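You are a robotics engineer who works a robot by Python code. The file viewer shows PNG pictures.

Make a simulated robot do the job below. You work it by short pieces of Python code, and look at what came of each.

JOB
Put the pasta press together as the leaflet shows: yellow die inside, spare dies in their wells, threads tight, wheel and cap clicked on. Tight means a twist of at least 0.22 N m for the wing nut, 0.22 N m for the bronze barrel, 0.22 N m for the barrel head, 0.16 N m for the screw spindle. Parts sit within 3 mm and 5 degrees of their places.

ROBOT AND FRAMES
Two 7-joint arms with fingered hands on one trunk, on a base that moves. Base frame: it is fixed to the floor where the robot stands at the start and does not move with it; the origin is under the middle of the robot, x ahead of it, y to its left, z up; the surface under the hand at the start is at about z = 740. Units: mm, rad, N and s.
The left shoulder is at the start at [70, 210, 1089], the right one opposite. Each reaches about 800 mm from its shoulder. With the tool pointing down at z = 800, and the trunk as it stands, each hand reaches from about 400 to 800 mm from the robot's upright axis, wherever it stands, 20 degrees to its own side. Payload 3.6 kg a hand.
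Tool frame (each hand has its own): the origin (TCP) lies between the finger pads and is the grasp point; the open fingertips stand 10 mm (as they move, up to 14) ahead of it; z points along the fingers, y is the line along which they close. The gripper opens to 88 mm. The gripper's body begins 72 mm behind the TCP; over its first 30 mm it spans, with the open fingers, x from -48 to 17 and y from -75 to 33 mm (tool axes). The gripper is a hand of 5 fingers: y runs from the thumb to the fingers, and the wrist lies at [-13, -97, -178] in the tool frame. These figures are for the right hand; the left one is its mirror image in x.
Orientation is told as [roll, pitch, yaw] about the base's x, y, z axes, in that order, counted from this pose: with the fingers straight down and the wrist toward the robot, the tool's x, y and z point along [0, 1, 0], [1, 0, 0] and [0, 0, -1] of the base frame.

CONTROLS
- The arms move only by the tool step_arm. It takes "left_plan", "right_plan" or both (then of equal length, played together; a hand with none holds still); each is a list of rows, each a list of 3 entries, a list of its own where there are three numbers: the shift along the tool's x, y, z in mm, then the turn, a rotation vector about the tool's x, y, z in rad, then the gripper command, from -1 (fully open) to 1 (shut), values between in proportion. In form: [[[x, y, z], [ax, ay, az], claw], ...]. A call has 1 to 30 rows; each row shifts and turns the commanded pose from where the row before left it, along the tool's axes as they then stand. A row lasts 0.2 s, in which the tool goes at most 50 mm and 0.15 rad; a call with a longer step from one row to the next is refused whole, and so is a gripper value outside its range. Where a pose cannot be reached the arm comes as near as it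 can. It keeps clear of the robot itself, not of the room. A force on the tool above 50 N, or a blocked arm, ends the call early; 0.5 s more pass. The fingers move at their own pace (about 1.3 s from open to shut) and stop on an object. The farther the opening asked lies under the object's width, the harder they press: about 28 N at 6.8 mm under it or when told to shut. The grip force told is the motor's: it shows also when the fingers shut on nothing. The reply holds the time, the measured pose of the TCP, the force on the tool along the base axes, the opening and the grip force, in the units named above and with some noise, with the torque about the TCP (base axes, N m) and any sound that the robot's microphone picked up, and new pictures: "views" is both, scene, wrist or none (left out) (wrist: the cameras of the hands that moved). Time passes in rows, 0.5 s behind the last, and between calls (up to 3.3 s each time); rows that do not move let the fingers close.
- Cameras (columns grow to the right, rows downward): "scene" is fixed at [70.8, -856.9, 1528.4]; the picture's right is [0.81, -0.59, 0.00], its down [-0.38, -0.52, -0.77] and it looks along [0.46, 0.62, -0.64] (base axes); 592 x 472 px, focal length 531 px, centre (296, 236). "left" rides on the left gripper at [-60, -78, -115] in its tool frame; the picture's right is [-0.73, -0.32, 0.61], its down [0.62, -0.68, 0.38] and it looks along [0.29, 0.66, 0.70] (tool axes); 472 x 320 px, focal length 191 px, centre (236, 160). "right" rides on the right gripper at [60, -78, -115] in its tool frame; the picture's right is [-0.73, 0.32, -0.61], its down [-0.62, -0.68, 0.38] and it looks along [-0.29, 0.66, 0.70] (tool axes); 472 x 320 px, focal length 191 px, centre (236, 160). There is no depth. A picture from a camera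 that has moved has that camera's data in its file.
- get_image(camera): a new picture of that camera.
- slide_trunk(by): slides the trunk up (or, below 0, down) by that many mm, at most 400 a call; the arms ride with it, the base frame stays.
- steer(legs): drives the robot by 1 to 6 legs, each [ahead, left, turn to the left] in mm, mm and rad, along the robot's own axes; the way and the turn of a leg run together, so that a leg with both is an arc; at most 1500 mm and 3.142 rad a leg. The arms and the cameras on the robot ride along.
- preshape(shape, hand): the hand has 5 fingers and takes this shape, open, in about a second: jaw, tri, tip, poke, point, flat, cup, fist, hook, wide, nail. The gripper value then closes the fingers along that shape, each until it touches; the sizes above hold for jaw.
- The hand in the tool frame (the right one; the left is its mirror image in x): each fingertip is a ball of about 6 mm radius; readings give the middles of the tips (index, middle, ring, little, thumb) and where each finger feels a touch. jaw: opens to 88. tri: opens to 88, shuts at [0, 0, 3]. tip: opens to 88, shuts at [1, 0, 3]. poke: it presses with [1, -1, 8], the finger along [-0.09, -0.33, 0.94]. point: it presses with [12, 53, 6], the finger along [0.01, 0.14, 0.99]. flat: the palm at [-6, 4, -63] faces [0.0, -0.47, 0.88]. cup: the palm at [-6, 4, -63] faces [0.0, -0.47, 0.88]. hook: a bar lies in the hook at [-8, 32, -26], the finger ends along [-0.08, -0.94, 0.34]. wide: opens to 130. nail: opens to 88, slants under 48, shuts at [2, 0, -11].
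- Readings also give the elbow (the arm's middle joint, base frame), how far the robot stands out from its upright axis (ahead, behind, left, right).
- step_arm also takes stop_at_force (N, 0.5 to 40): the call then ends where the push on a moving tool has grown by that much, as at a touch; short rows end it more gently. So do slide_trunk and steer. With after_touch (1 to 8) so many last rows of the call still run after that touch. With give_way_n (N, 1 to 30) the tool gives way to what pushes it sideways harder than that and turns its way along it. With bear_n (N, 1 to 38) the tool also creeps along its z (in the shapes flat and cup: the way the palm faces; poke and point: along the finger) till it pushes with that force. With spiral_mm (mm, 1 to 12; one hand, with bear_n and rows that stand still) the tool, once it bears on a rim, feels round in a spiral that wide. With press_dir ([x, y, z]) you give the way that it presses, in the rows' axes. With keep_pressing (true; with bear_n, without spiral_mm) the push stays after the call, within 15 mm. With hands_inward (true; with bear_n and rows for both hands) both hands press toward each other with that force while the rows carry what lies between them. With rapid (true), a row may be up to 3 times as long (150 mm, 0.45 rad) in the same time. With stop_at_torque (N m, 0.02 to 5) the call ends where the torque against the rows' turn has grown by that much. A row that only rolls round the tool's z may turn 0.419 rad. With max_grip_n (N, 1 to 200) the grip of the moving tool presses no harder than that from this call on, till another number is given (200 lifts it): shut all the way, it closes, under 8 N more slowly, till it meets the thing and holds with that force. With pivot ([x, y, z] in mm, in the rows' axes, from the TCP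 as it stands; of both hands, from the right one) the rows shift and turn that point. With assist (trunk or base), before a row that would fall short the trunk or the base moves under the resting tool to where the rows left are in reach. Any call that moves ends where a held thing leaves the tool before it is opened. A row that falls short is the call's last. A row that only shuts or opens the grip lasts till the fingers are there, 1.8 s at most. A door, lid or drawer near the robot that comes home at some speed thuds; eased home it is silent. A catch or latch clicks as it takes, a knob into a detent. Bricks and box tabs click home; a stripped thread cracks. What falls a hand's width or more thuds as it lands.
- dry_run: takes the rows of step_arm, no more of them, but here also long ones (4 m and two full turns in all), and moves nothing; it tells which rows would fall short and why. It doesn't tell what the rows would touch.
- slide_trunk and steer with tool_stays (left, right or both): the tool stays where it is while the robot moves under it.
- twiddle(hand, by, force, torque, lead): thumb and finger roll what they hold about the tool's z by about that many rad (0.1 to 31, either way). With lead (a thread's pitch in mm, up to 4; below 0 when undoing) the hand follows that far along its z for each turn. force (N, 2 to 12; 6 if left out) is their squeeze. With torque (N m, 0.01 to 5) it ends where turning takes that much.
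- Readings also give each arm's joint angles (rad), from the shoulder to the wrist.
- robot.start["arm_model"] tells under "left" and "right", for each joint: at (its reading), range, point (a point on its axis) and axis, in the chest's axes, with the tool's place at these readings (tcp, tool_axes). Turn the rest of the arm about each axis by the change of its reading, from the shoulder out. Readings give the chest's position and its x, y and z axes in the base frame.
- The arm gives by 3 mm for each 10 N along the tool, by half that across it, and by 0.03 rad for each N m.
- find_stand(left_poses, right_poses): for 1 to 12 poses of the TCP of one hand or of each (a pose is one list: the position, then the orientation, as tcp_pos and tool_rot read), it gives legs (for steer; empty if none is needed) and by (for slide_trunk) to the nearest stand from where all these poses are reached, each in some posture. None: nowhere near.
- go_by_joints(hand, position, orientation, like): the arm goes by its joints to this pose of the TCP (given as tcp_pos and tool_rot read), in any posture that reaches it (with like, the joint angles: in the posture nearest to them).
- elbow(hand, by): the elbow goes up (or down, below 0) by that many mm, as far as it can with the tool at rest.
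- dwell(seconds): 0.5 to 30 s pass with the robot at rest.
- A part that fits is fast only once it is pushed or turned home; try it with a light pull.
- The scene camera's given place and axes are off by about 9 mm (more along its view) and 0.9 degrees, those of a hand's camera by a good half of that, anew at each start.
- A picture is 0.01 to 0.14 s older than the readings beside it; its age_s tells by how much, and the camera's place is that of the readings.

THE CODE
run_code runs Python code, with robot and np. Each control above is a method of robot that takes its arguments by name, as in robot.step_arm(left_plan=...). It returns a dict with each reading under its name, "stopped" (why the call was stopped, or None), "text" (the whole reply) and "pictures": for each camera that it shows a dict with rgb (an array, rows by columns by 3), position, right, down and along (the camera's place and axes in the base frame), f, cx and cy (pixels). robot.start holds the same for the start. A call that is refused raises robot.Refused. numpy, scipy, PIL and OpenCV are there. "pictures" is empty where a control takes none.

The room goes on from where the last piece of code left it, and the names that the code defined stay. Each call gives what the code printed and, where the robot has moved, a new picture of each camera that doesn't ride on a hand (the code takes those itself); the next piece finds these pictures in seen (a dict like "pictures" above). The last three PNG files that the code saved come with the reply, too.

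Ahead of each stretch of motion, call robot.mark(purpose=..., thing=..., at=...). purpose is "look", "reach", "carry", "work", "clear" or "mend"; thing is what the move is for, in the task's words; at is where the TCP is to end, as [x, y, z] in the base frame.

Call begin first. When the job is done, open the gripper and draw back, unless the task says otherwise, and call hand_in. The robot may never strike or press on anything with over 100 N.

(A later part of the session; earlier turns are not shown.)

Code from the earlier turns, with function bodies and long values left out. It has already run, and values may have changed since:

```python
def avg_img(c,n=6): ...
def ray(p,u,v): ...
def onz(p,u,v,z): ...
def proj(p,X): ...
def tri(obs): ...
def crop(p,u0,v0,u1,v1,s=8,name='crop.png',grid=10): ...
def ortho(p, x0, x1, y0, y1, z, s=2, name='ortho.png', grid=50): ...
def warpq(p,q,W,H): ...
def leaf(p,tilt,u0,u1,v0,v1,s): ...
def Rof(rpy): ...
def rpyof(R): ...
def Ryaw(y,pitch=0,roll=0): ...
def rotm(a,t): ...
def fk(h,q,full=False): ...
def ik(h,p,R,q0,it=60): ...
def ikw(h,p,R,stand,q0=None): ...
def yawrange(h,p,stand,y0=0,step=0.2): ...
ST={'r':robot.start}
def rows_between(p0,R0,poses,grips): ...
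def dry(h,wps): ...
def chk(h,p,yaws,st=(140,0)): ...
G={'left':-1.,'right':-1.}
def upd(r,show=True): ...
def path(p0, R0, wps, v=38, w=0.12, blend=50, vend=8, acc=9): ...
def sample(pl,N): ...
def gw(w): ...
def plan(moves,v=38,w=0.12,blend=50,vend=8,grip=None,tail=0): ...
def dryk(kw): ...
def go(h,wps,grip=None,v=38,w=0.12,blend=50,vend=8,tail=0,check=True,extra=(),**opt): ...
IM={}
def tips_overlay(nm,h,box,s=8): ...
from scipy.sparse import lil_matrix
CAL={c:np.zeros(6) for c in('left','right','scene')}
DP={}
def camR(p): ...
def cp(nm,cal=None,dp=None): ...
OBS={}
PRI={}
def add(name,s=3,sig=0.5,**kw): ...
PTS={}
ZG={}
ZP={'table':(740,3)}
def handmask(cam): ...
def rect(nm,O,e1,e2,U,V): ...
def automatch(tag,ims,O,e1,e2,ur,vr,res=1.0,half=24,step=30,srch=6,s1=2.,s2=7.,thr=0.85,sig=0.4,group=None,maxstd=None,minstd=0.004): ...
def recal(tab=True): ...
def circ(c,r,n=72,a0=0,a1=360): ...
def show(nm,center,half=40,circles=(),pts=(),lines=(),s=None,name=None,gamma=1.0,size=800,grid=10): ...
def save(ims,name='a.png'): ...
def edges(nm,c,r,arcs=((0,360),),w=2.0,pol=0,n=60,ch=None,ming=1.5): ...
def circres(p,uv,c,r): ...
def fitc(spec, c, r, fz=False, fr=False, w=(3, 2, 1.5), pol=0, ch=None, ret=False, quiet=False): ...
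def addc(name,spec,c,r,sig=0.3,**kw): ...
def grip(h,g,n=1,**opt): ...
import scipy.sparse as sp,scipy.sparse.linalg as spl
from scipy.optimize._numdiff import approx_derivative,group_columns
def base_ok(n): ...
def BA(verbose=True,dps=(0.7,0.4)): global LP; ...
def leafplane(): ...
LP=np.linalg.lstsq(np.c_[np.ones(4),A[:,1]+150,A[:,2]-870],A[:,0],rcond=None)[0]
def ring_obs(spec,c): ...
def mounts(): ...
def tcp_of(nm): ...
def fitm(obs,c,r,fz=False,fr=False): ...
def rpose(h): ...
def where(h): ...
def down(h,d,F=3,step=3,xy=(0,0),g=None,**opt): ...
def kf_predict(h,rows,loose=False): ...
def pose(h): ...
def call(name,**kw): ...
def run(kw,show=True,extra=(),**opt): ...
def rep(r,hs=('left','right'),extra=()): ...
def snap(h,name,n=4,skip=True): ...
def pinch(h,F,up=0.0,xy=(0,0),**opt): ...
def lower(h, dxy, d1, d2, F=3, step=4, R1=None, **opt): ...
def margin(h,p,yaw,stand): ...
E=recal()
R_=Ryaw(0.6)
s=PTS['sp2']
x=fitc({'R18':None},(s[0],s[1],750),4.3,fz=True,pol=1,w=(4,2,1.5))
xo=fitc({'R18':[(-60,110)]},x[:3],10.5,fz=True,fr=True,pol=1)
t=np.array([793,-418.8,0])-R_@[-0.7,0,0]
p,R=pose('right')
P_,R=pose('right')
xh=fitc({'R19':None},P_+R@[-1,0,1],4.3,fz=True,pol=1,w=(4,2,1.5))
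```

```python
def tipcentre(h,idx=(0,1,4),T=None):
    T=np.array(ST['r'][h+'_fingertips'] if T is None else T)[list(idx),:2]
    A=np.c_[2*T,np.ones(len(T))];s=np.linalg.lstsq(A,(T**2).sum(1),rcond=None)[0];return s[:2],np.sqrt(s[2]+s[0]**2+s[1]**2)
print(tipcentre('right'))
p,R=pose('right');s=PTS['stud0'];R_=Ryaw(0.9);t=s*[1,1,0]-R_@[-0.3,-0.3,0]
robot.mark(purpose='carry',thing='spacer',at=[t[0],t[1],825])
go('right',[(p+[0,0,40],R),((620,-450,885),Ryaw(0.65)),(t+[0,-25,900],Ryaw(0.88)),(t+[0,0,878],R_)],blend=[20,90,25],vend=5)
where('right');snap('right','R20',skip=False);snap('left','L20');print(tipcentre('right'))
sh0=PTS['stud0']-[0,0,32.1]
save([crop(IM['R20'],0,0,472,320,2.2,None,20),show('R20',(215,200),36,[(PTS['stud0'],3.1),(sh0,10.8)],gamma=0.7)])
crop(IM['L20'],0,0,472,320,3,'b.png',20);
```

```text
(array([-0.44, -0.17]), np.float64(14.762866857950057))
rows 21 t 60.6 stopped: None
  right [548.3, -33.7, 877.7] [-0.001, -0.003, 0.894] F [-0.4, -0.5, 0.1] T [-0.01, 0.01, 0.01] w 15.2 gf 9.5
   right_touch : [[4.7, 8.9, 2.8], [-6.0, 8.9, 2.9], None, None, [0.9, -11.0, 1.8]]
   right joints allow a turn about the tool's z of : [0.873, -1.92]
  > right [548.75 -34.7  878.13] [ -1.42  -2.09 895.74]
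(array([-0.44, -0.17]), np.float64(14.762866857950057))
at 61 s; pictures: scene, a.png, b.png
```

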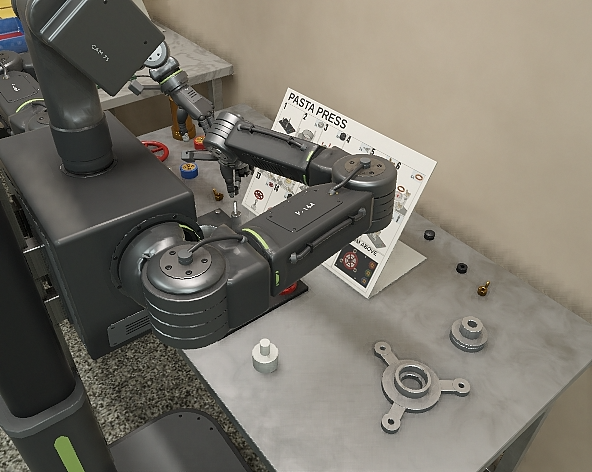

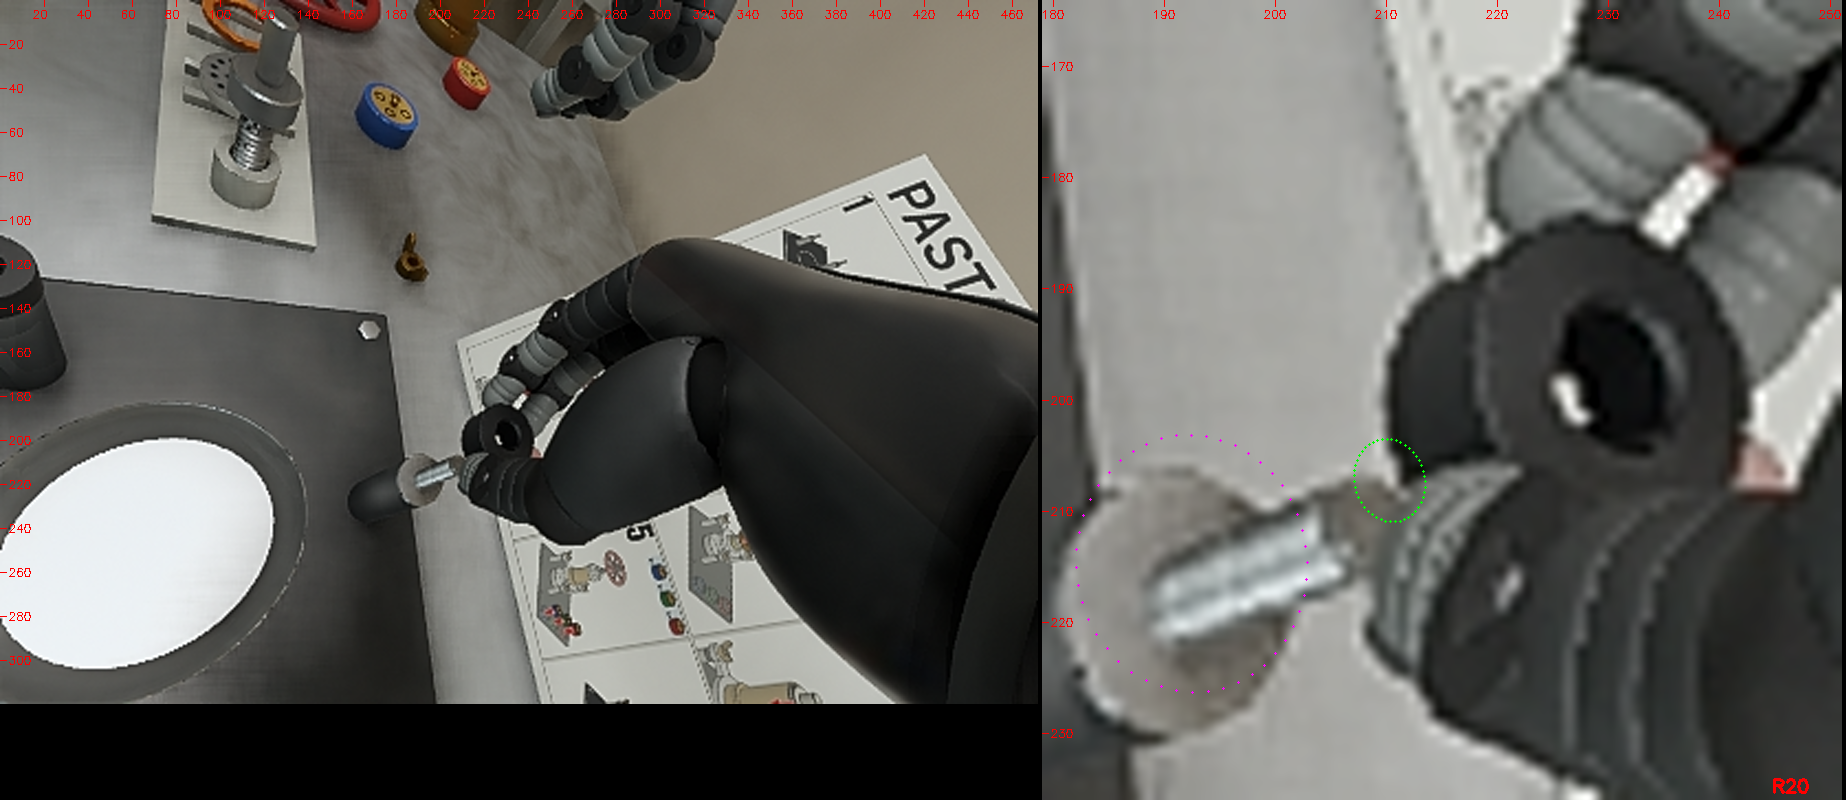

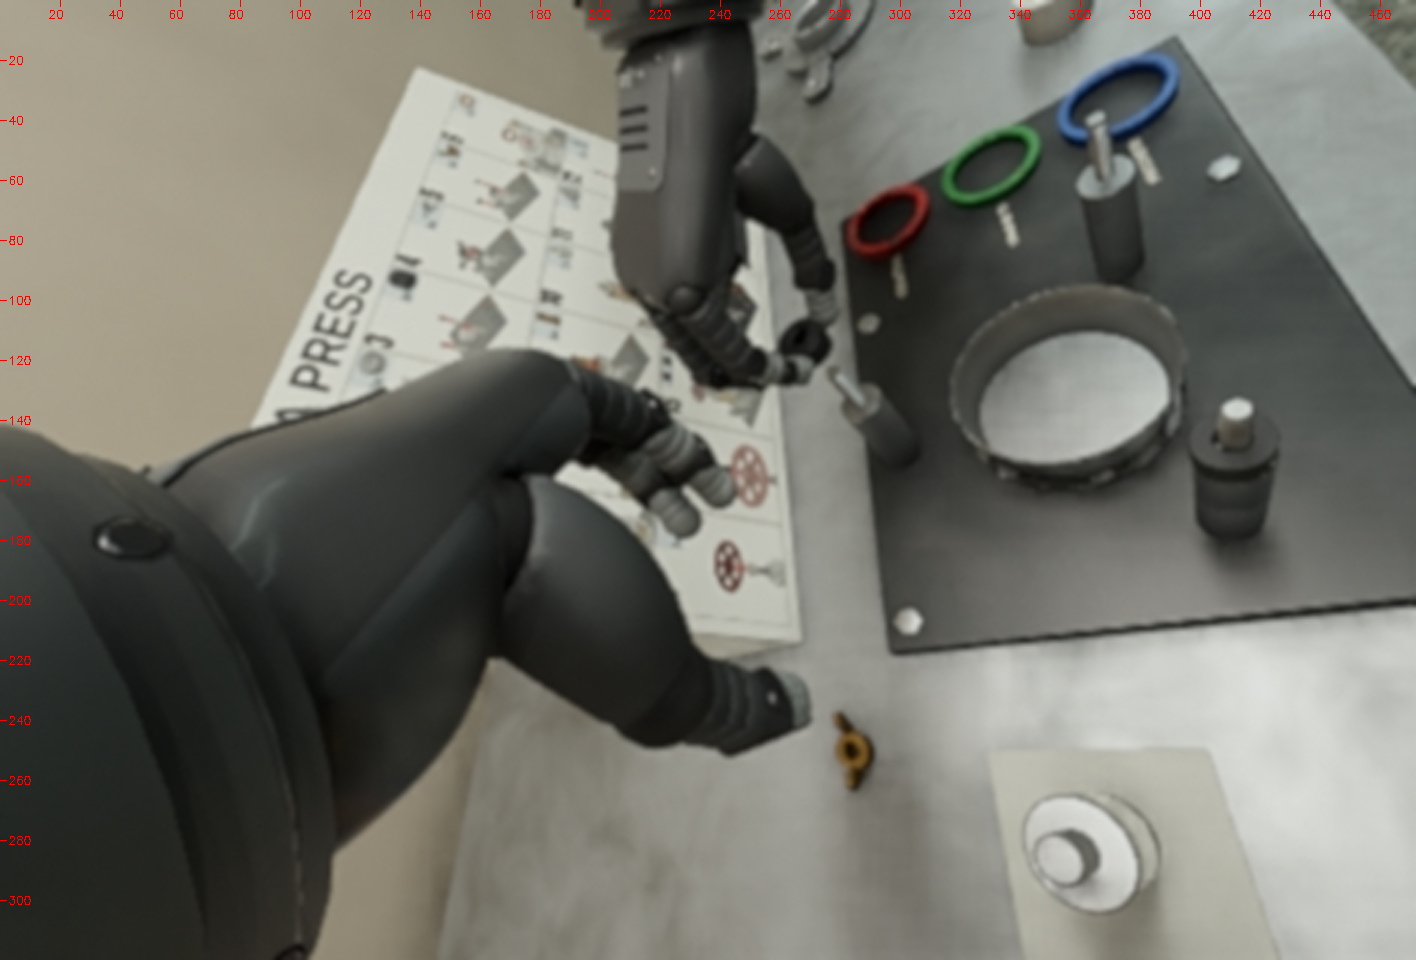

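```python
FIX={};DPS={}
def BA(verbose=True,dps=(1.6,0.55)):
    global LP
    names=[n for n in OBS if base_ok(n) or n in FIX];ims=sorted({k for n in names for k in OBS[n]})
    hims=[k for k in ims if IM[k]['cam']!='scene']
    cams=['left','right','scene'];C={k:cp(k) for k in ims}
    X0=np.array([PTS[n] if n in PTS else tri([(C[k],u,v) for k,(u,v,s) in OBS[n].items()])[0] for n in names])
    by={k:np.array([(i,)+OBS[n][k] for i,n in enumerate(names) if k in OBS[n]]) for k in ims}
    groups=sorted({PRI[n][0] for n in names if n in PRI});gi={g:i for i,g in enumerate(groups)}
    pr=np.array([(i,gi[PRI[n][0]],PRI[n][1]) for i,n in enumerate(names) if n in PRI]);pi_,pg=pr[:,0].astype(int),pr[:,1].astype(int)
    li=np.array([i for i,n in enumerate(names) if n.startswith('leaf_')],int)
    fi=np.array([i for i,n in enumerate(names) if n in FIX],int);fx=np.array([FIX[names[i]][0] for i in fi]).reshape(-1,3);fs=np.array([FIX[names[i]][1] for i in fi]).reshape(-1,1)
    o1=18;o2=o1+6*len(hims);o4=o2+len(groups);o3=o4+3
    x0=np.r_[np.concatenate([CAL[c] for c in cams]),np.concatenate([DP.get(k,np.zeros(6)) for k in hims]),[ZG.get(g,740) for g in groups],LP*[1,100,100],X0.ravel()]
    sg=np.r_[[7]*3,[5]*3,[7]*3,[5]*3,[12]*3,[7,7,14],np.concatenate([np.repeat(DPS.get(k,dps),3) for k in hims])]
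    hi={k:i for i,k in enumerate(hims)}
    def res(x,split=False):
        X=x[o3:].reshape(-1,3);out=[x[:o2]/sg];d={}
        for k in ims:
            ci=cams.index(IM[k]['cam']);b=by[k]
            dp=x[o1+6*hi[k]:][:6] if k in hi else np.zeros(6)
            e=(proj(cp(k,x[6*ci:6*ci+6],dp),X[b[:,0].astype(int)])-b[:,1:3]);d[k]=e
            e=e/b[:,3:];n=np.linalg.norm(e,axis=1,keepdims=True)+1e-9
            out.append((e*np.sqrt(12*np.log1p(n**2/12))/n).ravel())
        out.append((X[pi_,2]-x[o2+pg])/pr[:,2])
        out.append(np.array([(x[o2+gi[g]]-ZP.get(g,(740,100))[0])/ZP.get(g,(740,100))[1] for g in groups]))
        out.append((X[li,0]-x[o4]-x[o4+1]*(X[li,1]+150)/100-x[o4+2]*(X[li,2]-870)/100)/0.1)
        out.append(((X[fi]-fx)/fs).ravel())
        return d if split else np.concatenate(out)
    m=len(res(x0));Sp=lil_matrix((m,len(x0)),dtype=int)
    for i in range(o2):Sp[i,i]=1
    r=o2
    for k in ims:
        ci=cams.index(IM[k]['cam'])
        for row in by[k]:
            Sp[r:r+2,6*ci:6*ci+6]=1
            if k in hi:j=o1+6*hi[k];Sp[r:r+2,j:j+6]=1
            j=o3+3*int(row[0]);Sp[r:r+2,j:j+3]=1;r+=2
    for i,g in zip(pi_,pg):Sp[r,o3+3*i+2]=1;Sp[r,o2+g]=1;r+=1
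    for g in groups:Sp[r,o2+gi[g]]=1;r+=1
    for i in li:Sp[r,o3+3*i:o3+3*i+3]=1;Sp[r,o4:o3]=1;r+=1
    for i in fi:
        for j in range(3):Sp[r,o3+3*i+j]=1;r+=1
    Sp=Sp.tocsr();grp=group_columns(Sp);x=x0.copy();lam=1e-4;f=res(x)
    for it in range(60):
        J=approx_derivative(res,x,method='2-point',abs_step=1e-4,f0=f,sparsity=(Sp,grp));H=(J.T@J).tocsc()
        while lam<1e4:
            dx=-spl.spsolve(H+lam*sp.identity(len(x),format='csc'),J.T@f);f2=res(x+dx)
            if f2@f2<=f@f:lam=max(lam/5,1e-7);break
            lam*=10
        else:break
        x=x+dx;dd=f@f-f2@f2;f=f2
        if dd<1e-3:break
    lu=spl.splu(H+1e-7*sp.identity(len(x),format='csc'));cov=lu.solve(np.eye(len(x),o3))[:o3]
    for i,c in enumerate(cams):CAL[c]=x[6*i:6*i+6].copy()
    for i,k in enumerate(hims):DP[k]=x[o1+6*i:o1+6*i+6].copy()
    for g in groups:ZG[g]=float(x[o2+gi[g]])
    if len(li):LP=x[o4:o3]/[1,100,100]
    for i,n in enumerate(names):PTS[n]=x[o3+3*i:o3+3*i+3].copy()
    d=res(x,True);sd=np.sqrt(np.diag(cov))
    if verbose:
        for i,c in enumerate(cams):print(c,CAL[c],'+-',sd[6*i:6*i+6])
        print({g:(round(ZG[g],1),round(float(sd[o2+gi[g]]),1)) for g in groups},len(names),'pts')
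    E={(names[int(b[0])],k):e for k in ims for b,e in zip(by[k],d[k])}
    if verbose:print({k:np.round(e,1) for k,e in E.items() if '_' not in k[0] and np.abs(e).max()>0.8})
    return E
def inhand(name,img,uv,tool,sig=0.5):
    k=img+'h';IM[k]=dict(IM[img]);IM[k]['skip']=True;DPS[k]=(0.01,0.01);P_,R=IM[img]['tcp'];X=P_+R@np.array(tool,float)
    OBS[name]={k:(uv[0],uv[1],0.3)};FIX[name]=(X,sig);PTS[name]=X
P_,R=IM['R20']['tcp']
xo=fitc({'R20':[(-10,150)]},P_+R@[0.5,-2,1],10.5,fz=True,fr=True,pol=1);xo2=fitc({'R19':[(-40,200)]},IM['R19']['tcp'][0]+IM['R19']['tcp'][1]@[0.5,-2,1],10.5,fz=True,pol=0)
print(R.T@(xo[:3]-P_),proj(cp('R20'),xo[:3]),proj(cp('R19'),xo2[:3]))
inhand('ihR1','R19',proj(cp('R19'),xo2[:3]),(-0.44,-0.17,1.0))
c_,_=tipcentre('left',T=IM['L14']['tips']);P4,R4=IM['L14']['tcp'];print(c_)
inhand('ihL1','L14',proj(cp('L14'),np.array([420.72,32.58,877.06])),(c_[0],c_[1],0.4))
xs=fitc({'R20':[(-120,-60),(100,240)]},sh0+[-1.5,-2,0],11,fz=True,fr=True,w=(4,2,1.5));print(xs)
OBS['sh0']={'R20':tuple(proj(cp('R20'),xs[:3]))+(0.3,)};PTS['sh0']=sh0.copy()
for k,a in(('R0',[(120,330)]),('L0',[(60,270)])):
    x=fitc({k:a},sh0,11,fz=True,fr=True,pol=-1);OBS['sh0'][k]=tuple(proj(cp(k),x[:3]))+(0.3,)
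PRI['sh0']=PRI['sh1']=('sh',0.1);ZP['sh']=(814.2,0.7)
add('bFL',2.2,R20=(369,329));add('lTL',2.2,R20=(925,155));add('lBL',2.2,0.7,R20=(457,340));add('tNR',2.2,R20=(152,213));add('tFR',2.2,R20=(316,245))
add('sh1',1,0.4,L14=tuple(proj(cp('L14'),(419.41,34.07,813.08))));add('bNL',2.2,L14=(780,499));add('bFL',2.2,L14=(485,607));add('bNR',2.2,L14=(627,238))
E=BA()
print({n:PTS[n] for n in('sh0','stud0','sh1','stud1','stud2','ring')})
xs=fitc({'R20':[(-120,-60),(100,240)]},PTS['sh0'],11,fz=True,fr=True)
p=cp('R20');xo=onz(p,*OBS['ihR1']['R19h'][:2],P_[2]-1);print('spacer',xo,'post',xs,'tcp',P_)
save([show('R20',(215,200),36,[(PTS['stud0'],3.1),(xs[:3],11),(xo,10.5),(xo-[0,0,10],10.5)],gamma=0.7),show('L20',(275,125),25,[(PTS['stud0'],3.1),(xs[:3],11),(xo,10.5),(xo-[0,0,10],10.5)],gamma=0.6)])
```

```text
circle [546.55 -35.56 877.13  10.5 ] n 21 med 0.21
circle [ 790.4  -419.91  750.02   11.15] n 38 med 0.11
[ 1.18 -2.05  1.  ] [230.96 197.06] [231.29 198.14]
[ 3.56 -0.34]
circle [546.46 -39.26 813.72  11.  ] n 32 med 0.28
[546.46 -39.26 813.72  11.  ]
circle [548.13 -37.02 813.72  11.  ] n 30 med 0.08
circle [547.69 -36.7  813.72  11.  ] n 33 med 0.1
left [-3.17 -0.08 -8.61 -4.71  1.45 -1.57] +- [1.59 1.47 1.36 0.47 0.5  0.57]
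right [ 4.31  4.43 -2.75  1.12  1.77 10.61] +- [2.19 1.77 1.48 0.51 0.57 0.66]
scene [-0.58 21.44 -3.47  5.21 -5.83 16.19] +- [2.33 2.02 1.78 2.4  2.72 1.56]
{'bolt': (754.7, 0.8), 'plate': (753.6, 0.7), 'sh': (813.7, 0.5), 'spid': (751.1, 1.1), 'sptop': (749.9, 0.8), 'stud': (845.9, 0.6), 'table': (739.8, 0.4), 'tray': (745.8, 0.9)} 123 pts
{}
{'sh0': array([548.91, -37.11, 813.67]), 'stud0': array([548.93, -36.25, 845.93]), 'sh1': array([420.13,  34.08, 813.68]), 'stud1': array([420.12,  34.03, 845.95]), 'stud2': array([ 422.9 , -114.11,  845.94]), 'ring': array([464.03, -38.52, 755.64])}
circle [548.82 -37.37 813.67  11.  ] n 32 med 0.3
spacer [549.25 -34.33 877.13] post [548.82 -37.37 813.67  11.  ] tcp [548.75 -34.7  878.13]
at 61 s; pictures: a.png
```

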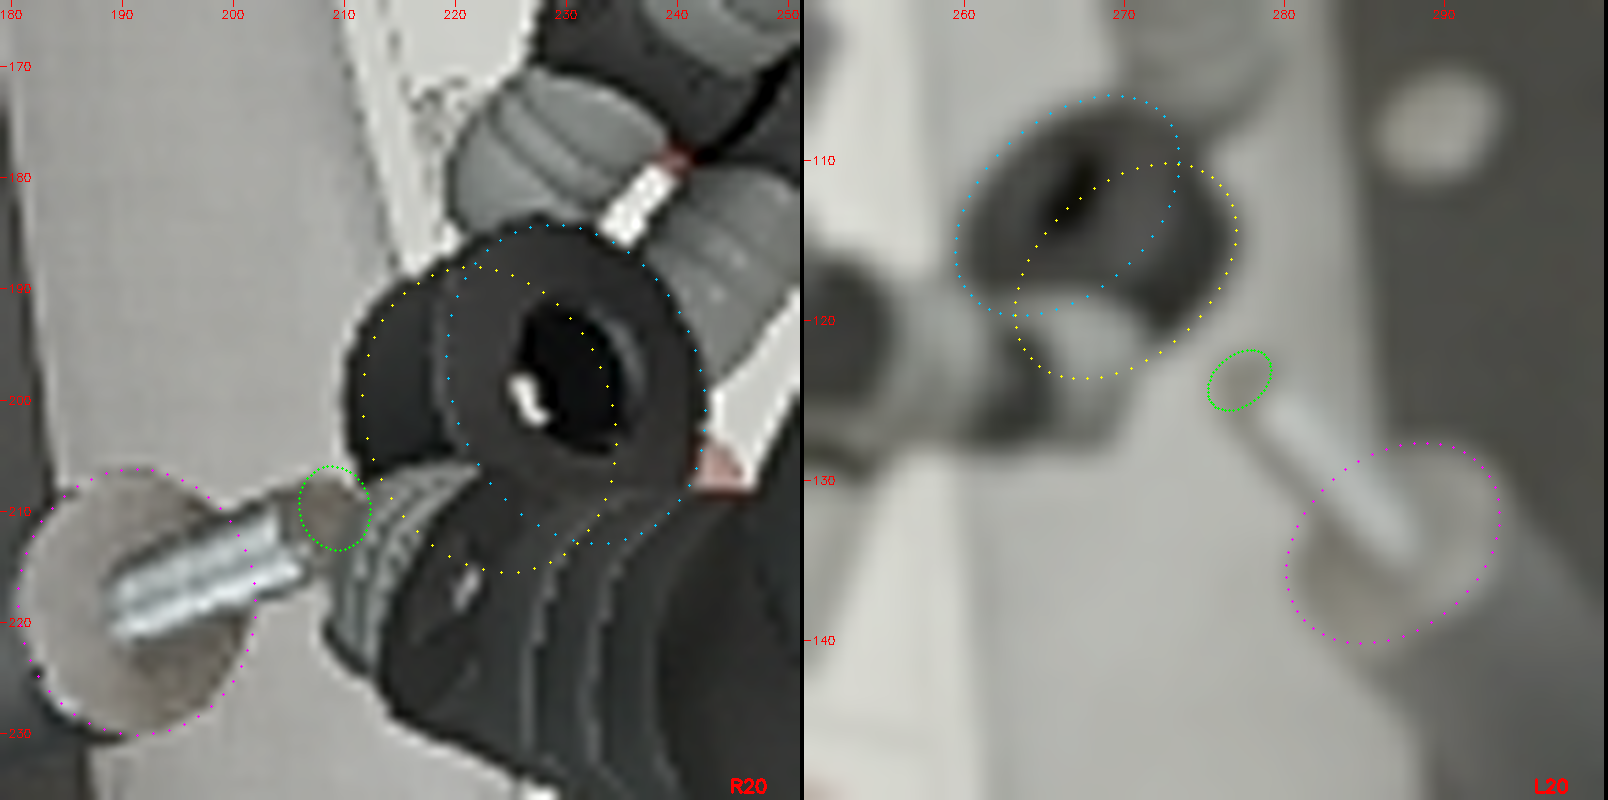

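```python
P4,R4=IM['L14']['tcp'];FIX['ihL1']=(P4+R4@[2.6,0.2,0.4],0.7);FIX['ihR1']=(FIX['ihR1'][0],0.7)
r=lower('right',(0.1,-2.4),17,40,2.5)
where('right');snap('right','R21');snap('left','L21')
save([show('R21',(225,200),36,[(PTS['stud0'],3.1),(PTS['sh0'],11)],gamma=0.6),show('L21',(280,130),25,[(PTS['stud0'],3.1),(PTS['sh0'],11)],gamma=0.6)])
```

```text
rows 2 t 61.5 stopped: None
  right [548.1, -36.8, 860.0] [-0.003, -0.001, 0.904] F [0.3, 0.3, 0.1] T [0.03, 0.03, 0.02] w 15.3 gf 8.7
   right_touch : [[4.4, 8.8, 2.7], [-5.8, 8.8, 2.9], None, None, [2.8, -10.3, 2.3]]
   right joints allow a turn about the tool's z of : [0.873, -1.92]
rows 10 t 63.7 stopped: stopped in row 9 (right hand): the force on the tool changed by as much as was asked; the commanded pose now lies on the row's line, as far along as the tool got
  right [546.7, -37.4, 833.4] [-0.003, -0.001, 0.904] F [0.7, 2.3, -0.7] T [0.02, -0.01, -0.02] w 14.7 gf 9.3
   right_touch : [[4.5, 8.8, 2.6], [-6.6, 8.6, 3.2], None, None, [-0.7, -9.7, 1.8]]
   right joints allow a turn about the tool's z of : [0.873, -1.92]
  > right [547.68 -37.94 833.39] [ -1.75  -1.91 903.54]
at 64 s; pictures: scene, a.png
```

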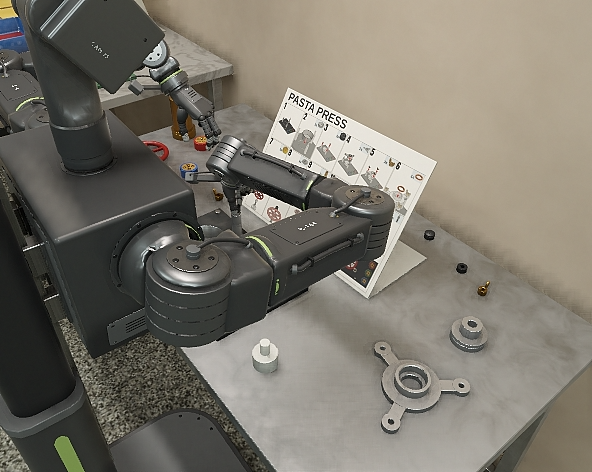

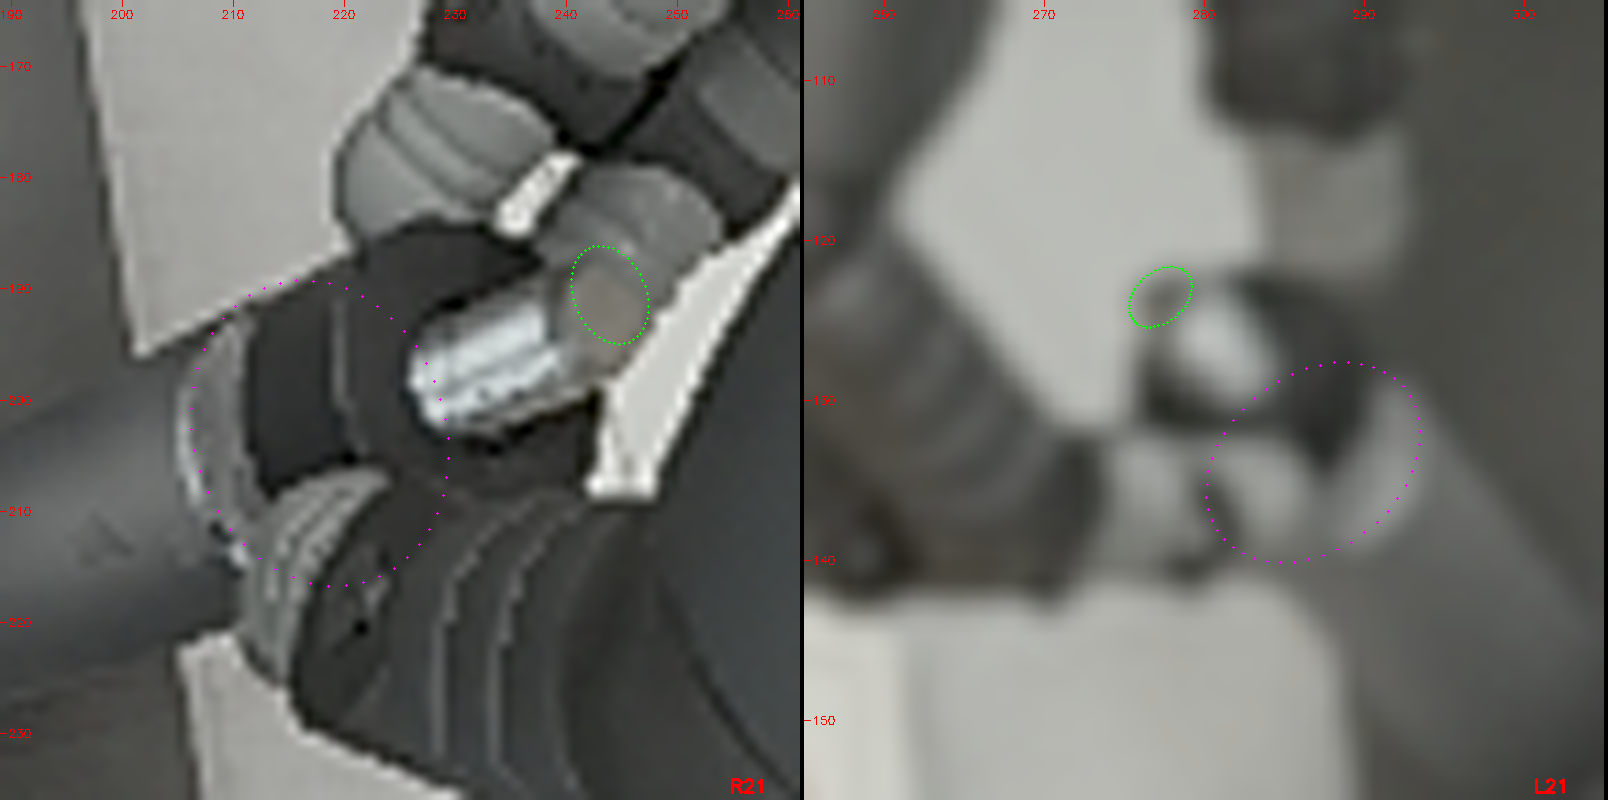

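```python
r=down('right',12,3.5,3,xy=(0.3,0.8))
p,R=where('right')
```

```text
rows 4 t 65.3 stopped: stopped in row 4 (right hand): the force on the tool changed by as much as was asked; the commanded pose now lies on the row's line, as far along as the tool got
  right [550.1, -35.9, 825.8] [-0.003, -0.001, 0.904] F [-0.1, -0.1, 0.2] T [0.0, 0.01, -0.03] w 15.9 gf 8.6
   right_touch : [[5.5, 8.6, 2.8], [-6.3, 8.3, 3.5], None, None, [0.4, -11.4, 2.1]]
   right joints allow a turn about the tool's z of : [0.873, -1.92]
  > right [550.15 -36.45 825.42] [ -2.19  -1.7  903.46]
at 65 s; pictures: scene
```

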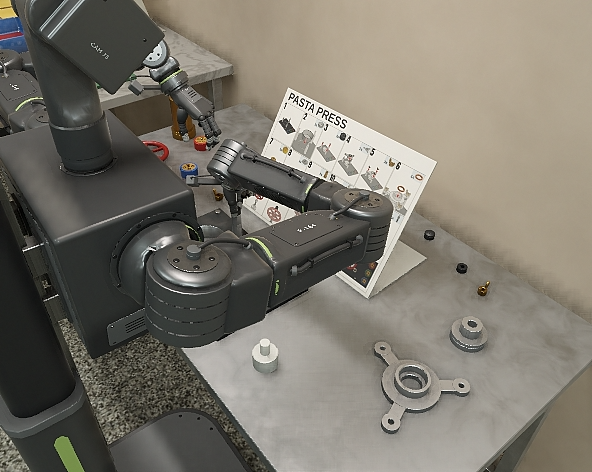

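```python
E=BA(False)
for k,pts in(('R17',[(425/3.5,266/3.5),(700/3.5,491/3.5),(897/3.5,652/3.5)]),('R18',[(520/2.5,3/2.5),(665/2.5,305/2.5),(925/2.5,795/2.5)]),('S0',[(1300/3,655/3),(1772/3,970/3)]),('L11',[(815/2.5,3/2.5),(513/2.5,315/2.5)])):
    print(k,[onz(cp(k),u,v,740) for u,v in pts])
# wall foot (skirting) on the floor
print([onz(cp('R17'),u/3.5,v/3.5,0) for u,v in((850,935),(1150,1118))],[onz(cp('R0'),u/3,v/3,0) for u,v in((915,842),(1085,958))])
print([onz(cp('L6'),u/3.5,v/3.5,0) for u,v in((603,135),(648,262))])
for n in('sp3','spid0','spid1','headt'):print(n,PTS[n])
```

```text
R17 [array([ 957.53, -245.6 ,  740.  ]), array([ 961.95, -477.81,  740.  ]), array([ 966.25, -695.46,  740.  ])]
R18 [array([ 958.46, -101.18,  740.  ]), array([ 952.3 , -340.05,  740.  ]), array([ 967.29, -651.32,  740.  ])]
S0 [array([ 971.22, -248.83,  740.  ]), array([ 965.71, -655.93,  740.  ])]
L11 [array([958.22, 125.36, 740.  ]), array([946.47, 369.33, 740.  ])]
[array([  987.48, -1288.78,     0.  ]), array([ 1008.76, -2278.25,     0.  ])] [array([  991.95, -1702.47,     0.  ]), array([ 1008.17, -2594.63,     0.  ])]
[array([ 1082.85, -4728.5 ,     0.  ]), array([ 1051.54, -2822.53,     0.  ])]
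sp3 [ 880.53 -407.45  749.98]
spid0 [ 589.28 -463.08  751.17]
spid1 [ 641.29 -600.9   751.2 ]
headt [ 740.87 -536.72  781.12]
at 65 s; pictures: none, as the robot has not moved
```

```python
robot.mark(purpose='clear',thing='spacer',at=[549,-37,895])
grip('right',gw(38),show=False)
p,R=pose('right');R_=Ryaw(0.55);s=PTS['sp3'];t=np.array([s[0],s[1],0])-R_@[-0.7,0,0]
robot.mark(purpose='reach',thing='spacer',at=[t[0],t[1],751])
go('right',[(p+[0,0,72],R),((620,-455,890),Ryaw(0.6)),(t+[-15,-25,830],R_),(t+[0,0,780],R_)],blend=[30,100,50],vend=5)
where('right');snap('right','R22')
def spacer_fit(nm,c,arc=(-60,130)):
    x=fitc({nm:None},c,4.4,fz=True,pol=1,w=(4,2,1.5));xo=fitc({nm:[arc]},x[:3],11,fz=True,fr=True,pol=1);return x,xo
x,xo=spacer_fit('R22',(s[0],s[1],750))
save([crop(IM['R22'],0,0,472,320,2.5,None,20),show('R22',x[:3],22,[(x[:3],x[3]),(xo[:3],11),((xo[0],xo[1],740),11)],gamma=0.5,size=600)])
```

```text
rows 24 t 72.5 stopped: None
  right [876.9, -408.7, 781.1] [0.002, 0.0, 0.544] F [0.5, -0.4, 0.6] T [-0.01, -0.05, 0.01] w 37.9 gf 0.1
   right joints allow a turn about the tool's z of : [1.571, -0.349]
  > right [ 878.09 -408.2   780.2 ] [  1.45   0.89 545.68]
circle [ 880.36 -406.51  750.      4.67] n 48 med 0.17
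circle [ 880.99 -406.6   750.     11.  ] n 28 med 0.12
at 73 s; pictures: scene, a.png
```

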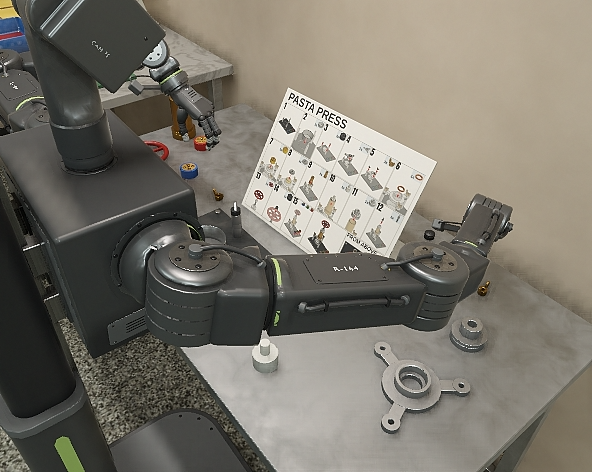

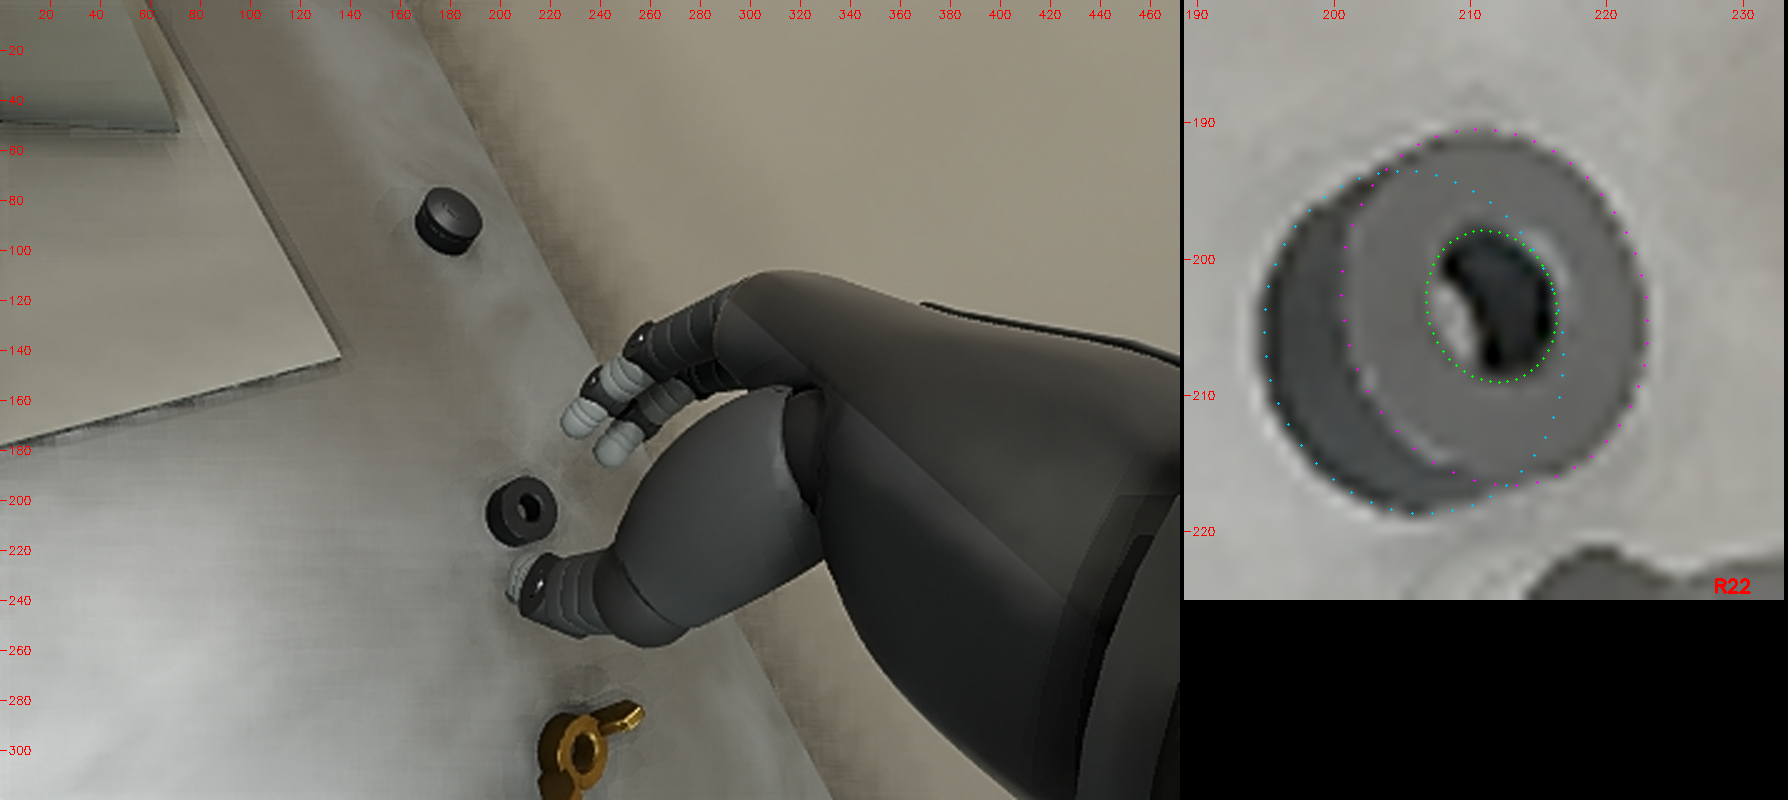

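```python
add('sp3',1,0.4,R22=tuple(proj(cp('R22'),(880.8,-406.6,750))));add('footR',2.5,R22=(341,358))
t=np.array([880.8,-406.6,0])-R_@[-0.5,0,0]
go('right',[(t+[0,0,751.2],R_)],v=12,vend=3)
r=pinch('right',9);print(tipcentre('right'))
p,R=where('right');snap('right','R23');zt=p[2]-750
assert 12<r['right_gripper_width']<22
s=PTS['stud2'];R_=Ryaw(0.9);t=s*[1,1,0]-R_@[-0.4,-0.2,0]
robot.mark(purpose='carry',thing='spacer',at=[t[0],t[1],825])
go('right',[(p+[0,-3,35],R),((800,-440,830),Ryaw(0.6)),((600,-440,885),Ryaw(0.7)),(t+[10,-25,900],Ryaw(0.88)),(t+[0,0,880],R_)],blend=[18,50,90,25],vend=5)
P_,R=where('right');snap('right','R24');snap('left','L24');print(tipcentre('right'))
sh2=PTS['stud2']-[0,0,32.1]
xs=fitc({'R24':[(-120,-50),(100,240)]},sh2,11,fz=True,fr=True,w=(4,2,1.5))
x,xo=spacer_fit('R24',P_-[0,0,zt],(-10,150));print(R.T@(xo[:3]-P_))
save([show('R24',(215,200),36,[(xs[:3]+[0,0,32],3.1),(xs[:3],11),(xo[:3],11),(xo[:3]-[0,0,10],11)],gamma=0.7),show('L24',(368,42),25,[(xs[:3]+[0,0,32],3.1),(xs[:3],11),(xo[:3],11),(xo[:3]-[0,0,10],11)],gamma=0.6)])
crop(IM['R24'],0,0,472,320,3,'b.png',20);
```

```text
rows 4 t 73.9 stopped: None
  right [881.2, -407.0, 750.8] [-0.002, -0.003, 0.552] F [0.1, 0.1, 0.0] T [-0.01, 0.03, -0.05] w 37.9 gf 0.1
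   right joints allow a turn about the tool's z of : [0.0, -0.175]
rows 1 t 75.8 stopped: None
  right [881.2, -406.9, 751.0] [-0.001, -0.003, 0.55] F [0.6, 0.3, -0.2] T [0.0, -0.04, 0.02] w 14.5 gf 6.1
   right_mean force : [0.22, 0.11, 0.08]
   right_fingertips : [[8.2, 9.7, 2.5], [-7.7, 13.9, 3.1], [-21.4, -6.0, -50.4], [-29.8, -7.1, -54.7], [0.6, -16.6, 2.6]]
   right_touch : [[4.9, 7.2, 3.2], [-5.7, 9.5, 3.1], None, None, [-1.1, -12.4, 2.6]]
   right joints allow a turn about the tool's z of : [0.0, -0.175]
(array([-3.2 , -1.25]), np.float64(15.808790283797178))
  > right [ 880.95 -406.74  750.67] [ -0.61  -1.45 550.54]
NOT RUN: right hand would fall short: row 13, 14, 15, 16, 17, 18 (row 13: joint 4 at its end (1 is at the shoulder); short by 18.0 mm and 0.0 rad; the last pose is in reach with the trunk moved by 100.0 mm; with assist the robot looks for a place from which the rows are in reach)
right fingertips at the last pose, as now bent (base frame): [[422.0, -101.0, 876.0], [435.0, -108.0, 876.0], [434.0, -132.0, 930.0], [441.0, -138.0, 934.0], [411.0, -126.0, 877.0]]
Traceback (most recent call last):
  File "code48", line 10, in <module>
    go('right',[(p+[0,-3,35],R),((800,-440,830),Ryaw(0.6)),((600,-440,885),Ryaw(0.7)),(t+[10,-25,900],Ryaw(0.88)),(t+[0,0,880],R_)],blend=[18,50,90,25],vend=5)
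    ~~^^^^^^^^^^^^^^^^^^^^^^^^^^^^^^^^^^^^^^^^^^^^^^^^^^^^^^^^^^^^^^^^^^^^^^^^^^^^^^^^^^^^^^^^^^^^^^^^^^^^^^^^^^^^^^^^^^^^^^^^^^^^^^^^^^^^^^^^^^^^^^^^^^^^^^^^^
  File "code7", line 89, in go
    if not ok: print('NOT RUN:',t); raise RuntimeError('short')
                                    ^^^^^^^^^^^^^^^^^^^^^^^^^^^
RuntimeError: short
at 76 s; pictures: scene
```

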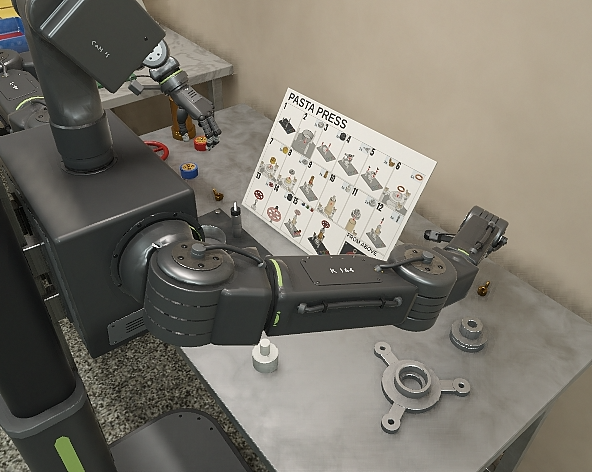

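```python
P_,R=pose('right');x,xo=spacer_fit('R23',P_-[0,0,zt],(-40,140));print(R.T@(xo[:3]-P_))
save([show('R23',(230,195),36,[(xo[:3],11),(xo[:3]-[0,0,10],11)],gamma=0.6),show('R19',(230,195),36,gamma=.6)])
for yw in(0.9,1.2,0.6):
    R_=Ryaw(yw);t=PTS['stud2']*[1,1,0]
    kw=plan({'right':[(P_+[0,-3,35],R),((800,-440,830),Ryaw(0.6)),((630,-440,885),Ryaw(0.6)),((540,-190,895),Ryaw(yw)),(t+[8,-3,897],R_),(t+[0,0,880],R_),(t+[0,0,825],R_)]},blend=[18,50,80,90,20,0]);print(yw,dryk(kw)[1][:200])
```

```text
circle [ 880.16 -408.91  750.      4.47] n 59 med 0.1
circle [ 880.49 -408.76  750.     11.  ] n 25 med 0.13
[-1.48 -1.45  0.67]
0.9 right hand would fall short: row 20 (row 20: the arm would meet the robot's body; short by 15.0 mm and 0.0 rad; the last pose is in reach with the trunk moved by 50.0 mm; with assist the robot looks f
1.2 every row is in reach
right fingertips at the last pose, as now bent (base frame): [[418.0, -102.0, 821.0], [433.0, -105.0, 821.0], [439.0, -127.0, 875.0], [447.0, -132.0, 879.0], [415.0, -129.0, 822.
0.6 right hand would fall short: row 20 (row 20: the arm would meet the robot's body; short by 23.0 mm and 0.0 rad; the last pose is in reach with the trunk moved by 50.0 mm; with assist the robot looks f
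at 76 s; pictures: scene, a.png
```

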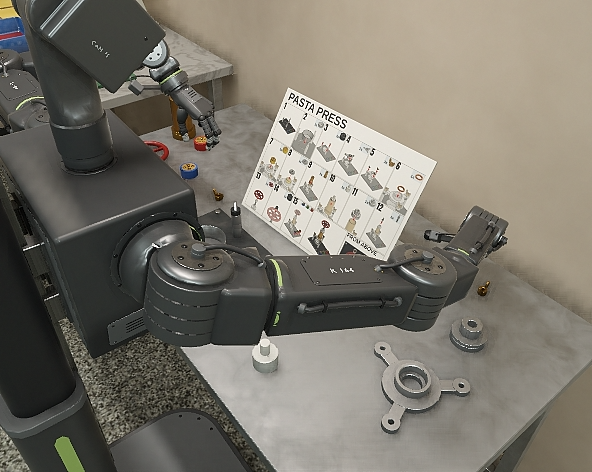

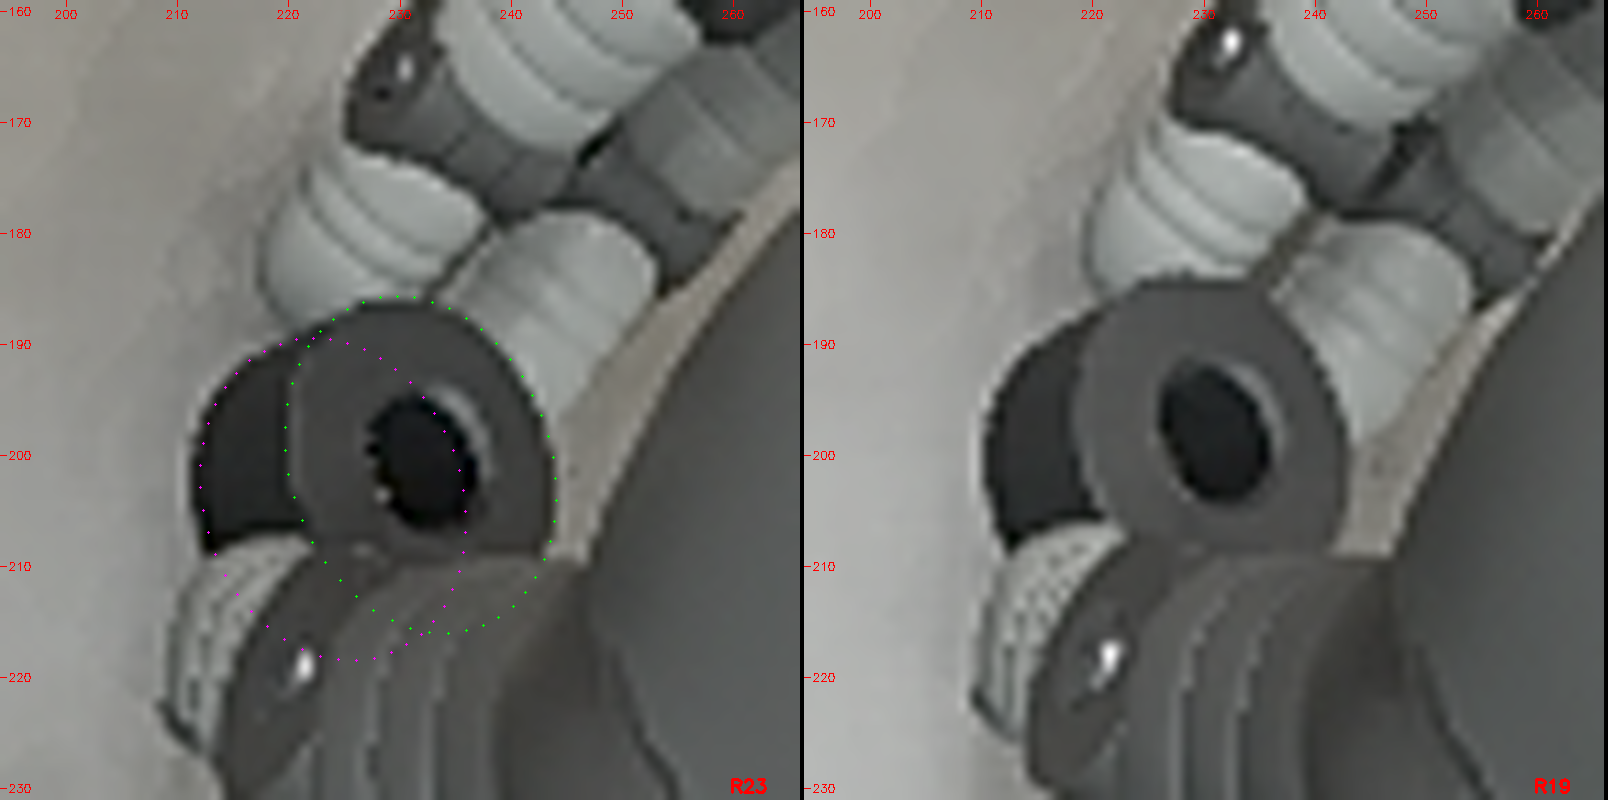

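```python
R_=Ryaw(1.35);t=PTS['stud2']*[1,1,0]-R_@[-1.3,-1.3,0]
go('right',[(P_+[0,-3,35],R),((800,-440,830),Ryaw(0.6)),((630,-440,885),Ryaw(0.6)),((540,-190,895),Ryaw(1.1)),(t+[8,-3,897],R_),(t+[0,0,882],R_)],blend=[18,50,80,90,20],vend=5)
P_,R=where('right');snap('right','R24');snap('left','L24');print(tipcentre('right'))
sh2=PTS['stud2']-[0,0,32.1]
xs=fitc({'R24':[(-90,-20),(130,260)]},sh2,11,fz=True,fr=True,w=(4,2,1.5))
x,xo=spacer_fit('R24',P_-[0,0,zt],(20,170));print(R.T@(xo[:3]-P_))
save([show('R24',(215,200),36,[(xs[:3]+[0,0,32],3.1),(xs[:3],11),(xo[:3],11),(xo[:3]-[0,0,10],11)],gamma=0.7),show('L24',(368,42),30,[(xs[:3]+[0,0,32],3.1),(xs[:3],11),(xo[:3],11),(xo[:3]-[0,0,10],11)],gamma=0.6)])
crop(IM['R24'],0,0,472,320,3,'b.png',20);
```

```text
rows 22 t 80.7 stopped: None
  right [421.7, -112.3, 880.5] [0.004, 0.002, 1.348] F [-1.0, 0.1, 0.3] T [0.02, 0.02, 0.01] w 15.5 gf 6.5
   right_touch : [[4.3, 6.7, 3.9], [-6.7, 9.4, 3.3], None, None, [-1.3, -11.8, 2.0]]
   right joints allow a turn about the tool's z of : [0.175, -2.269]
  > right [ 421.34 -112.78  881.09] [   2.43    1.13 1348.78]
(array([-4.59, -1.36]), np.float64(15.217896097520775))
circle [ 422.38 -114.99  813.91   11.  ] n 30 med 0.21
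circle [ 424.58 -114.11  880.42    5.15] n 52 med 0.16
circle [ 423.97 -114.27  880.42   11.  ] n 23 med 0.2
[-2.9  -0.87  0.66]
at 81 s; pictures: scene, a.png, b.png
```

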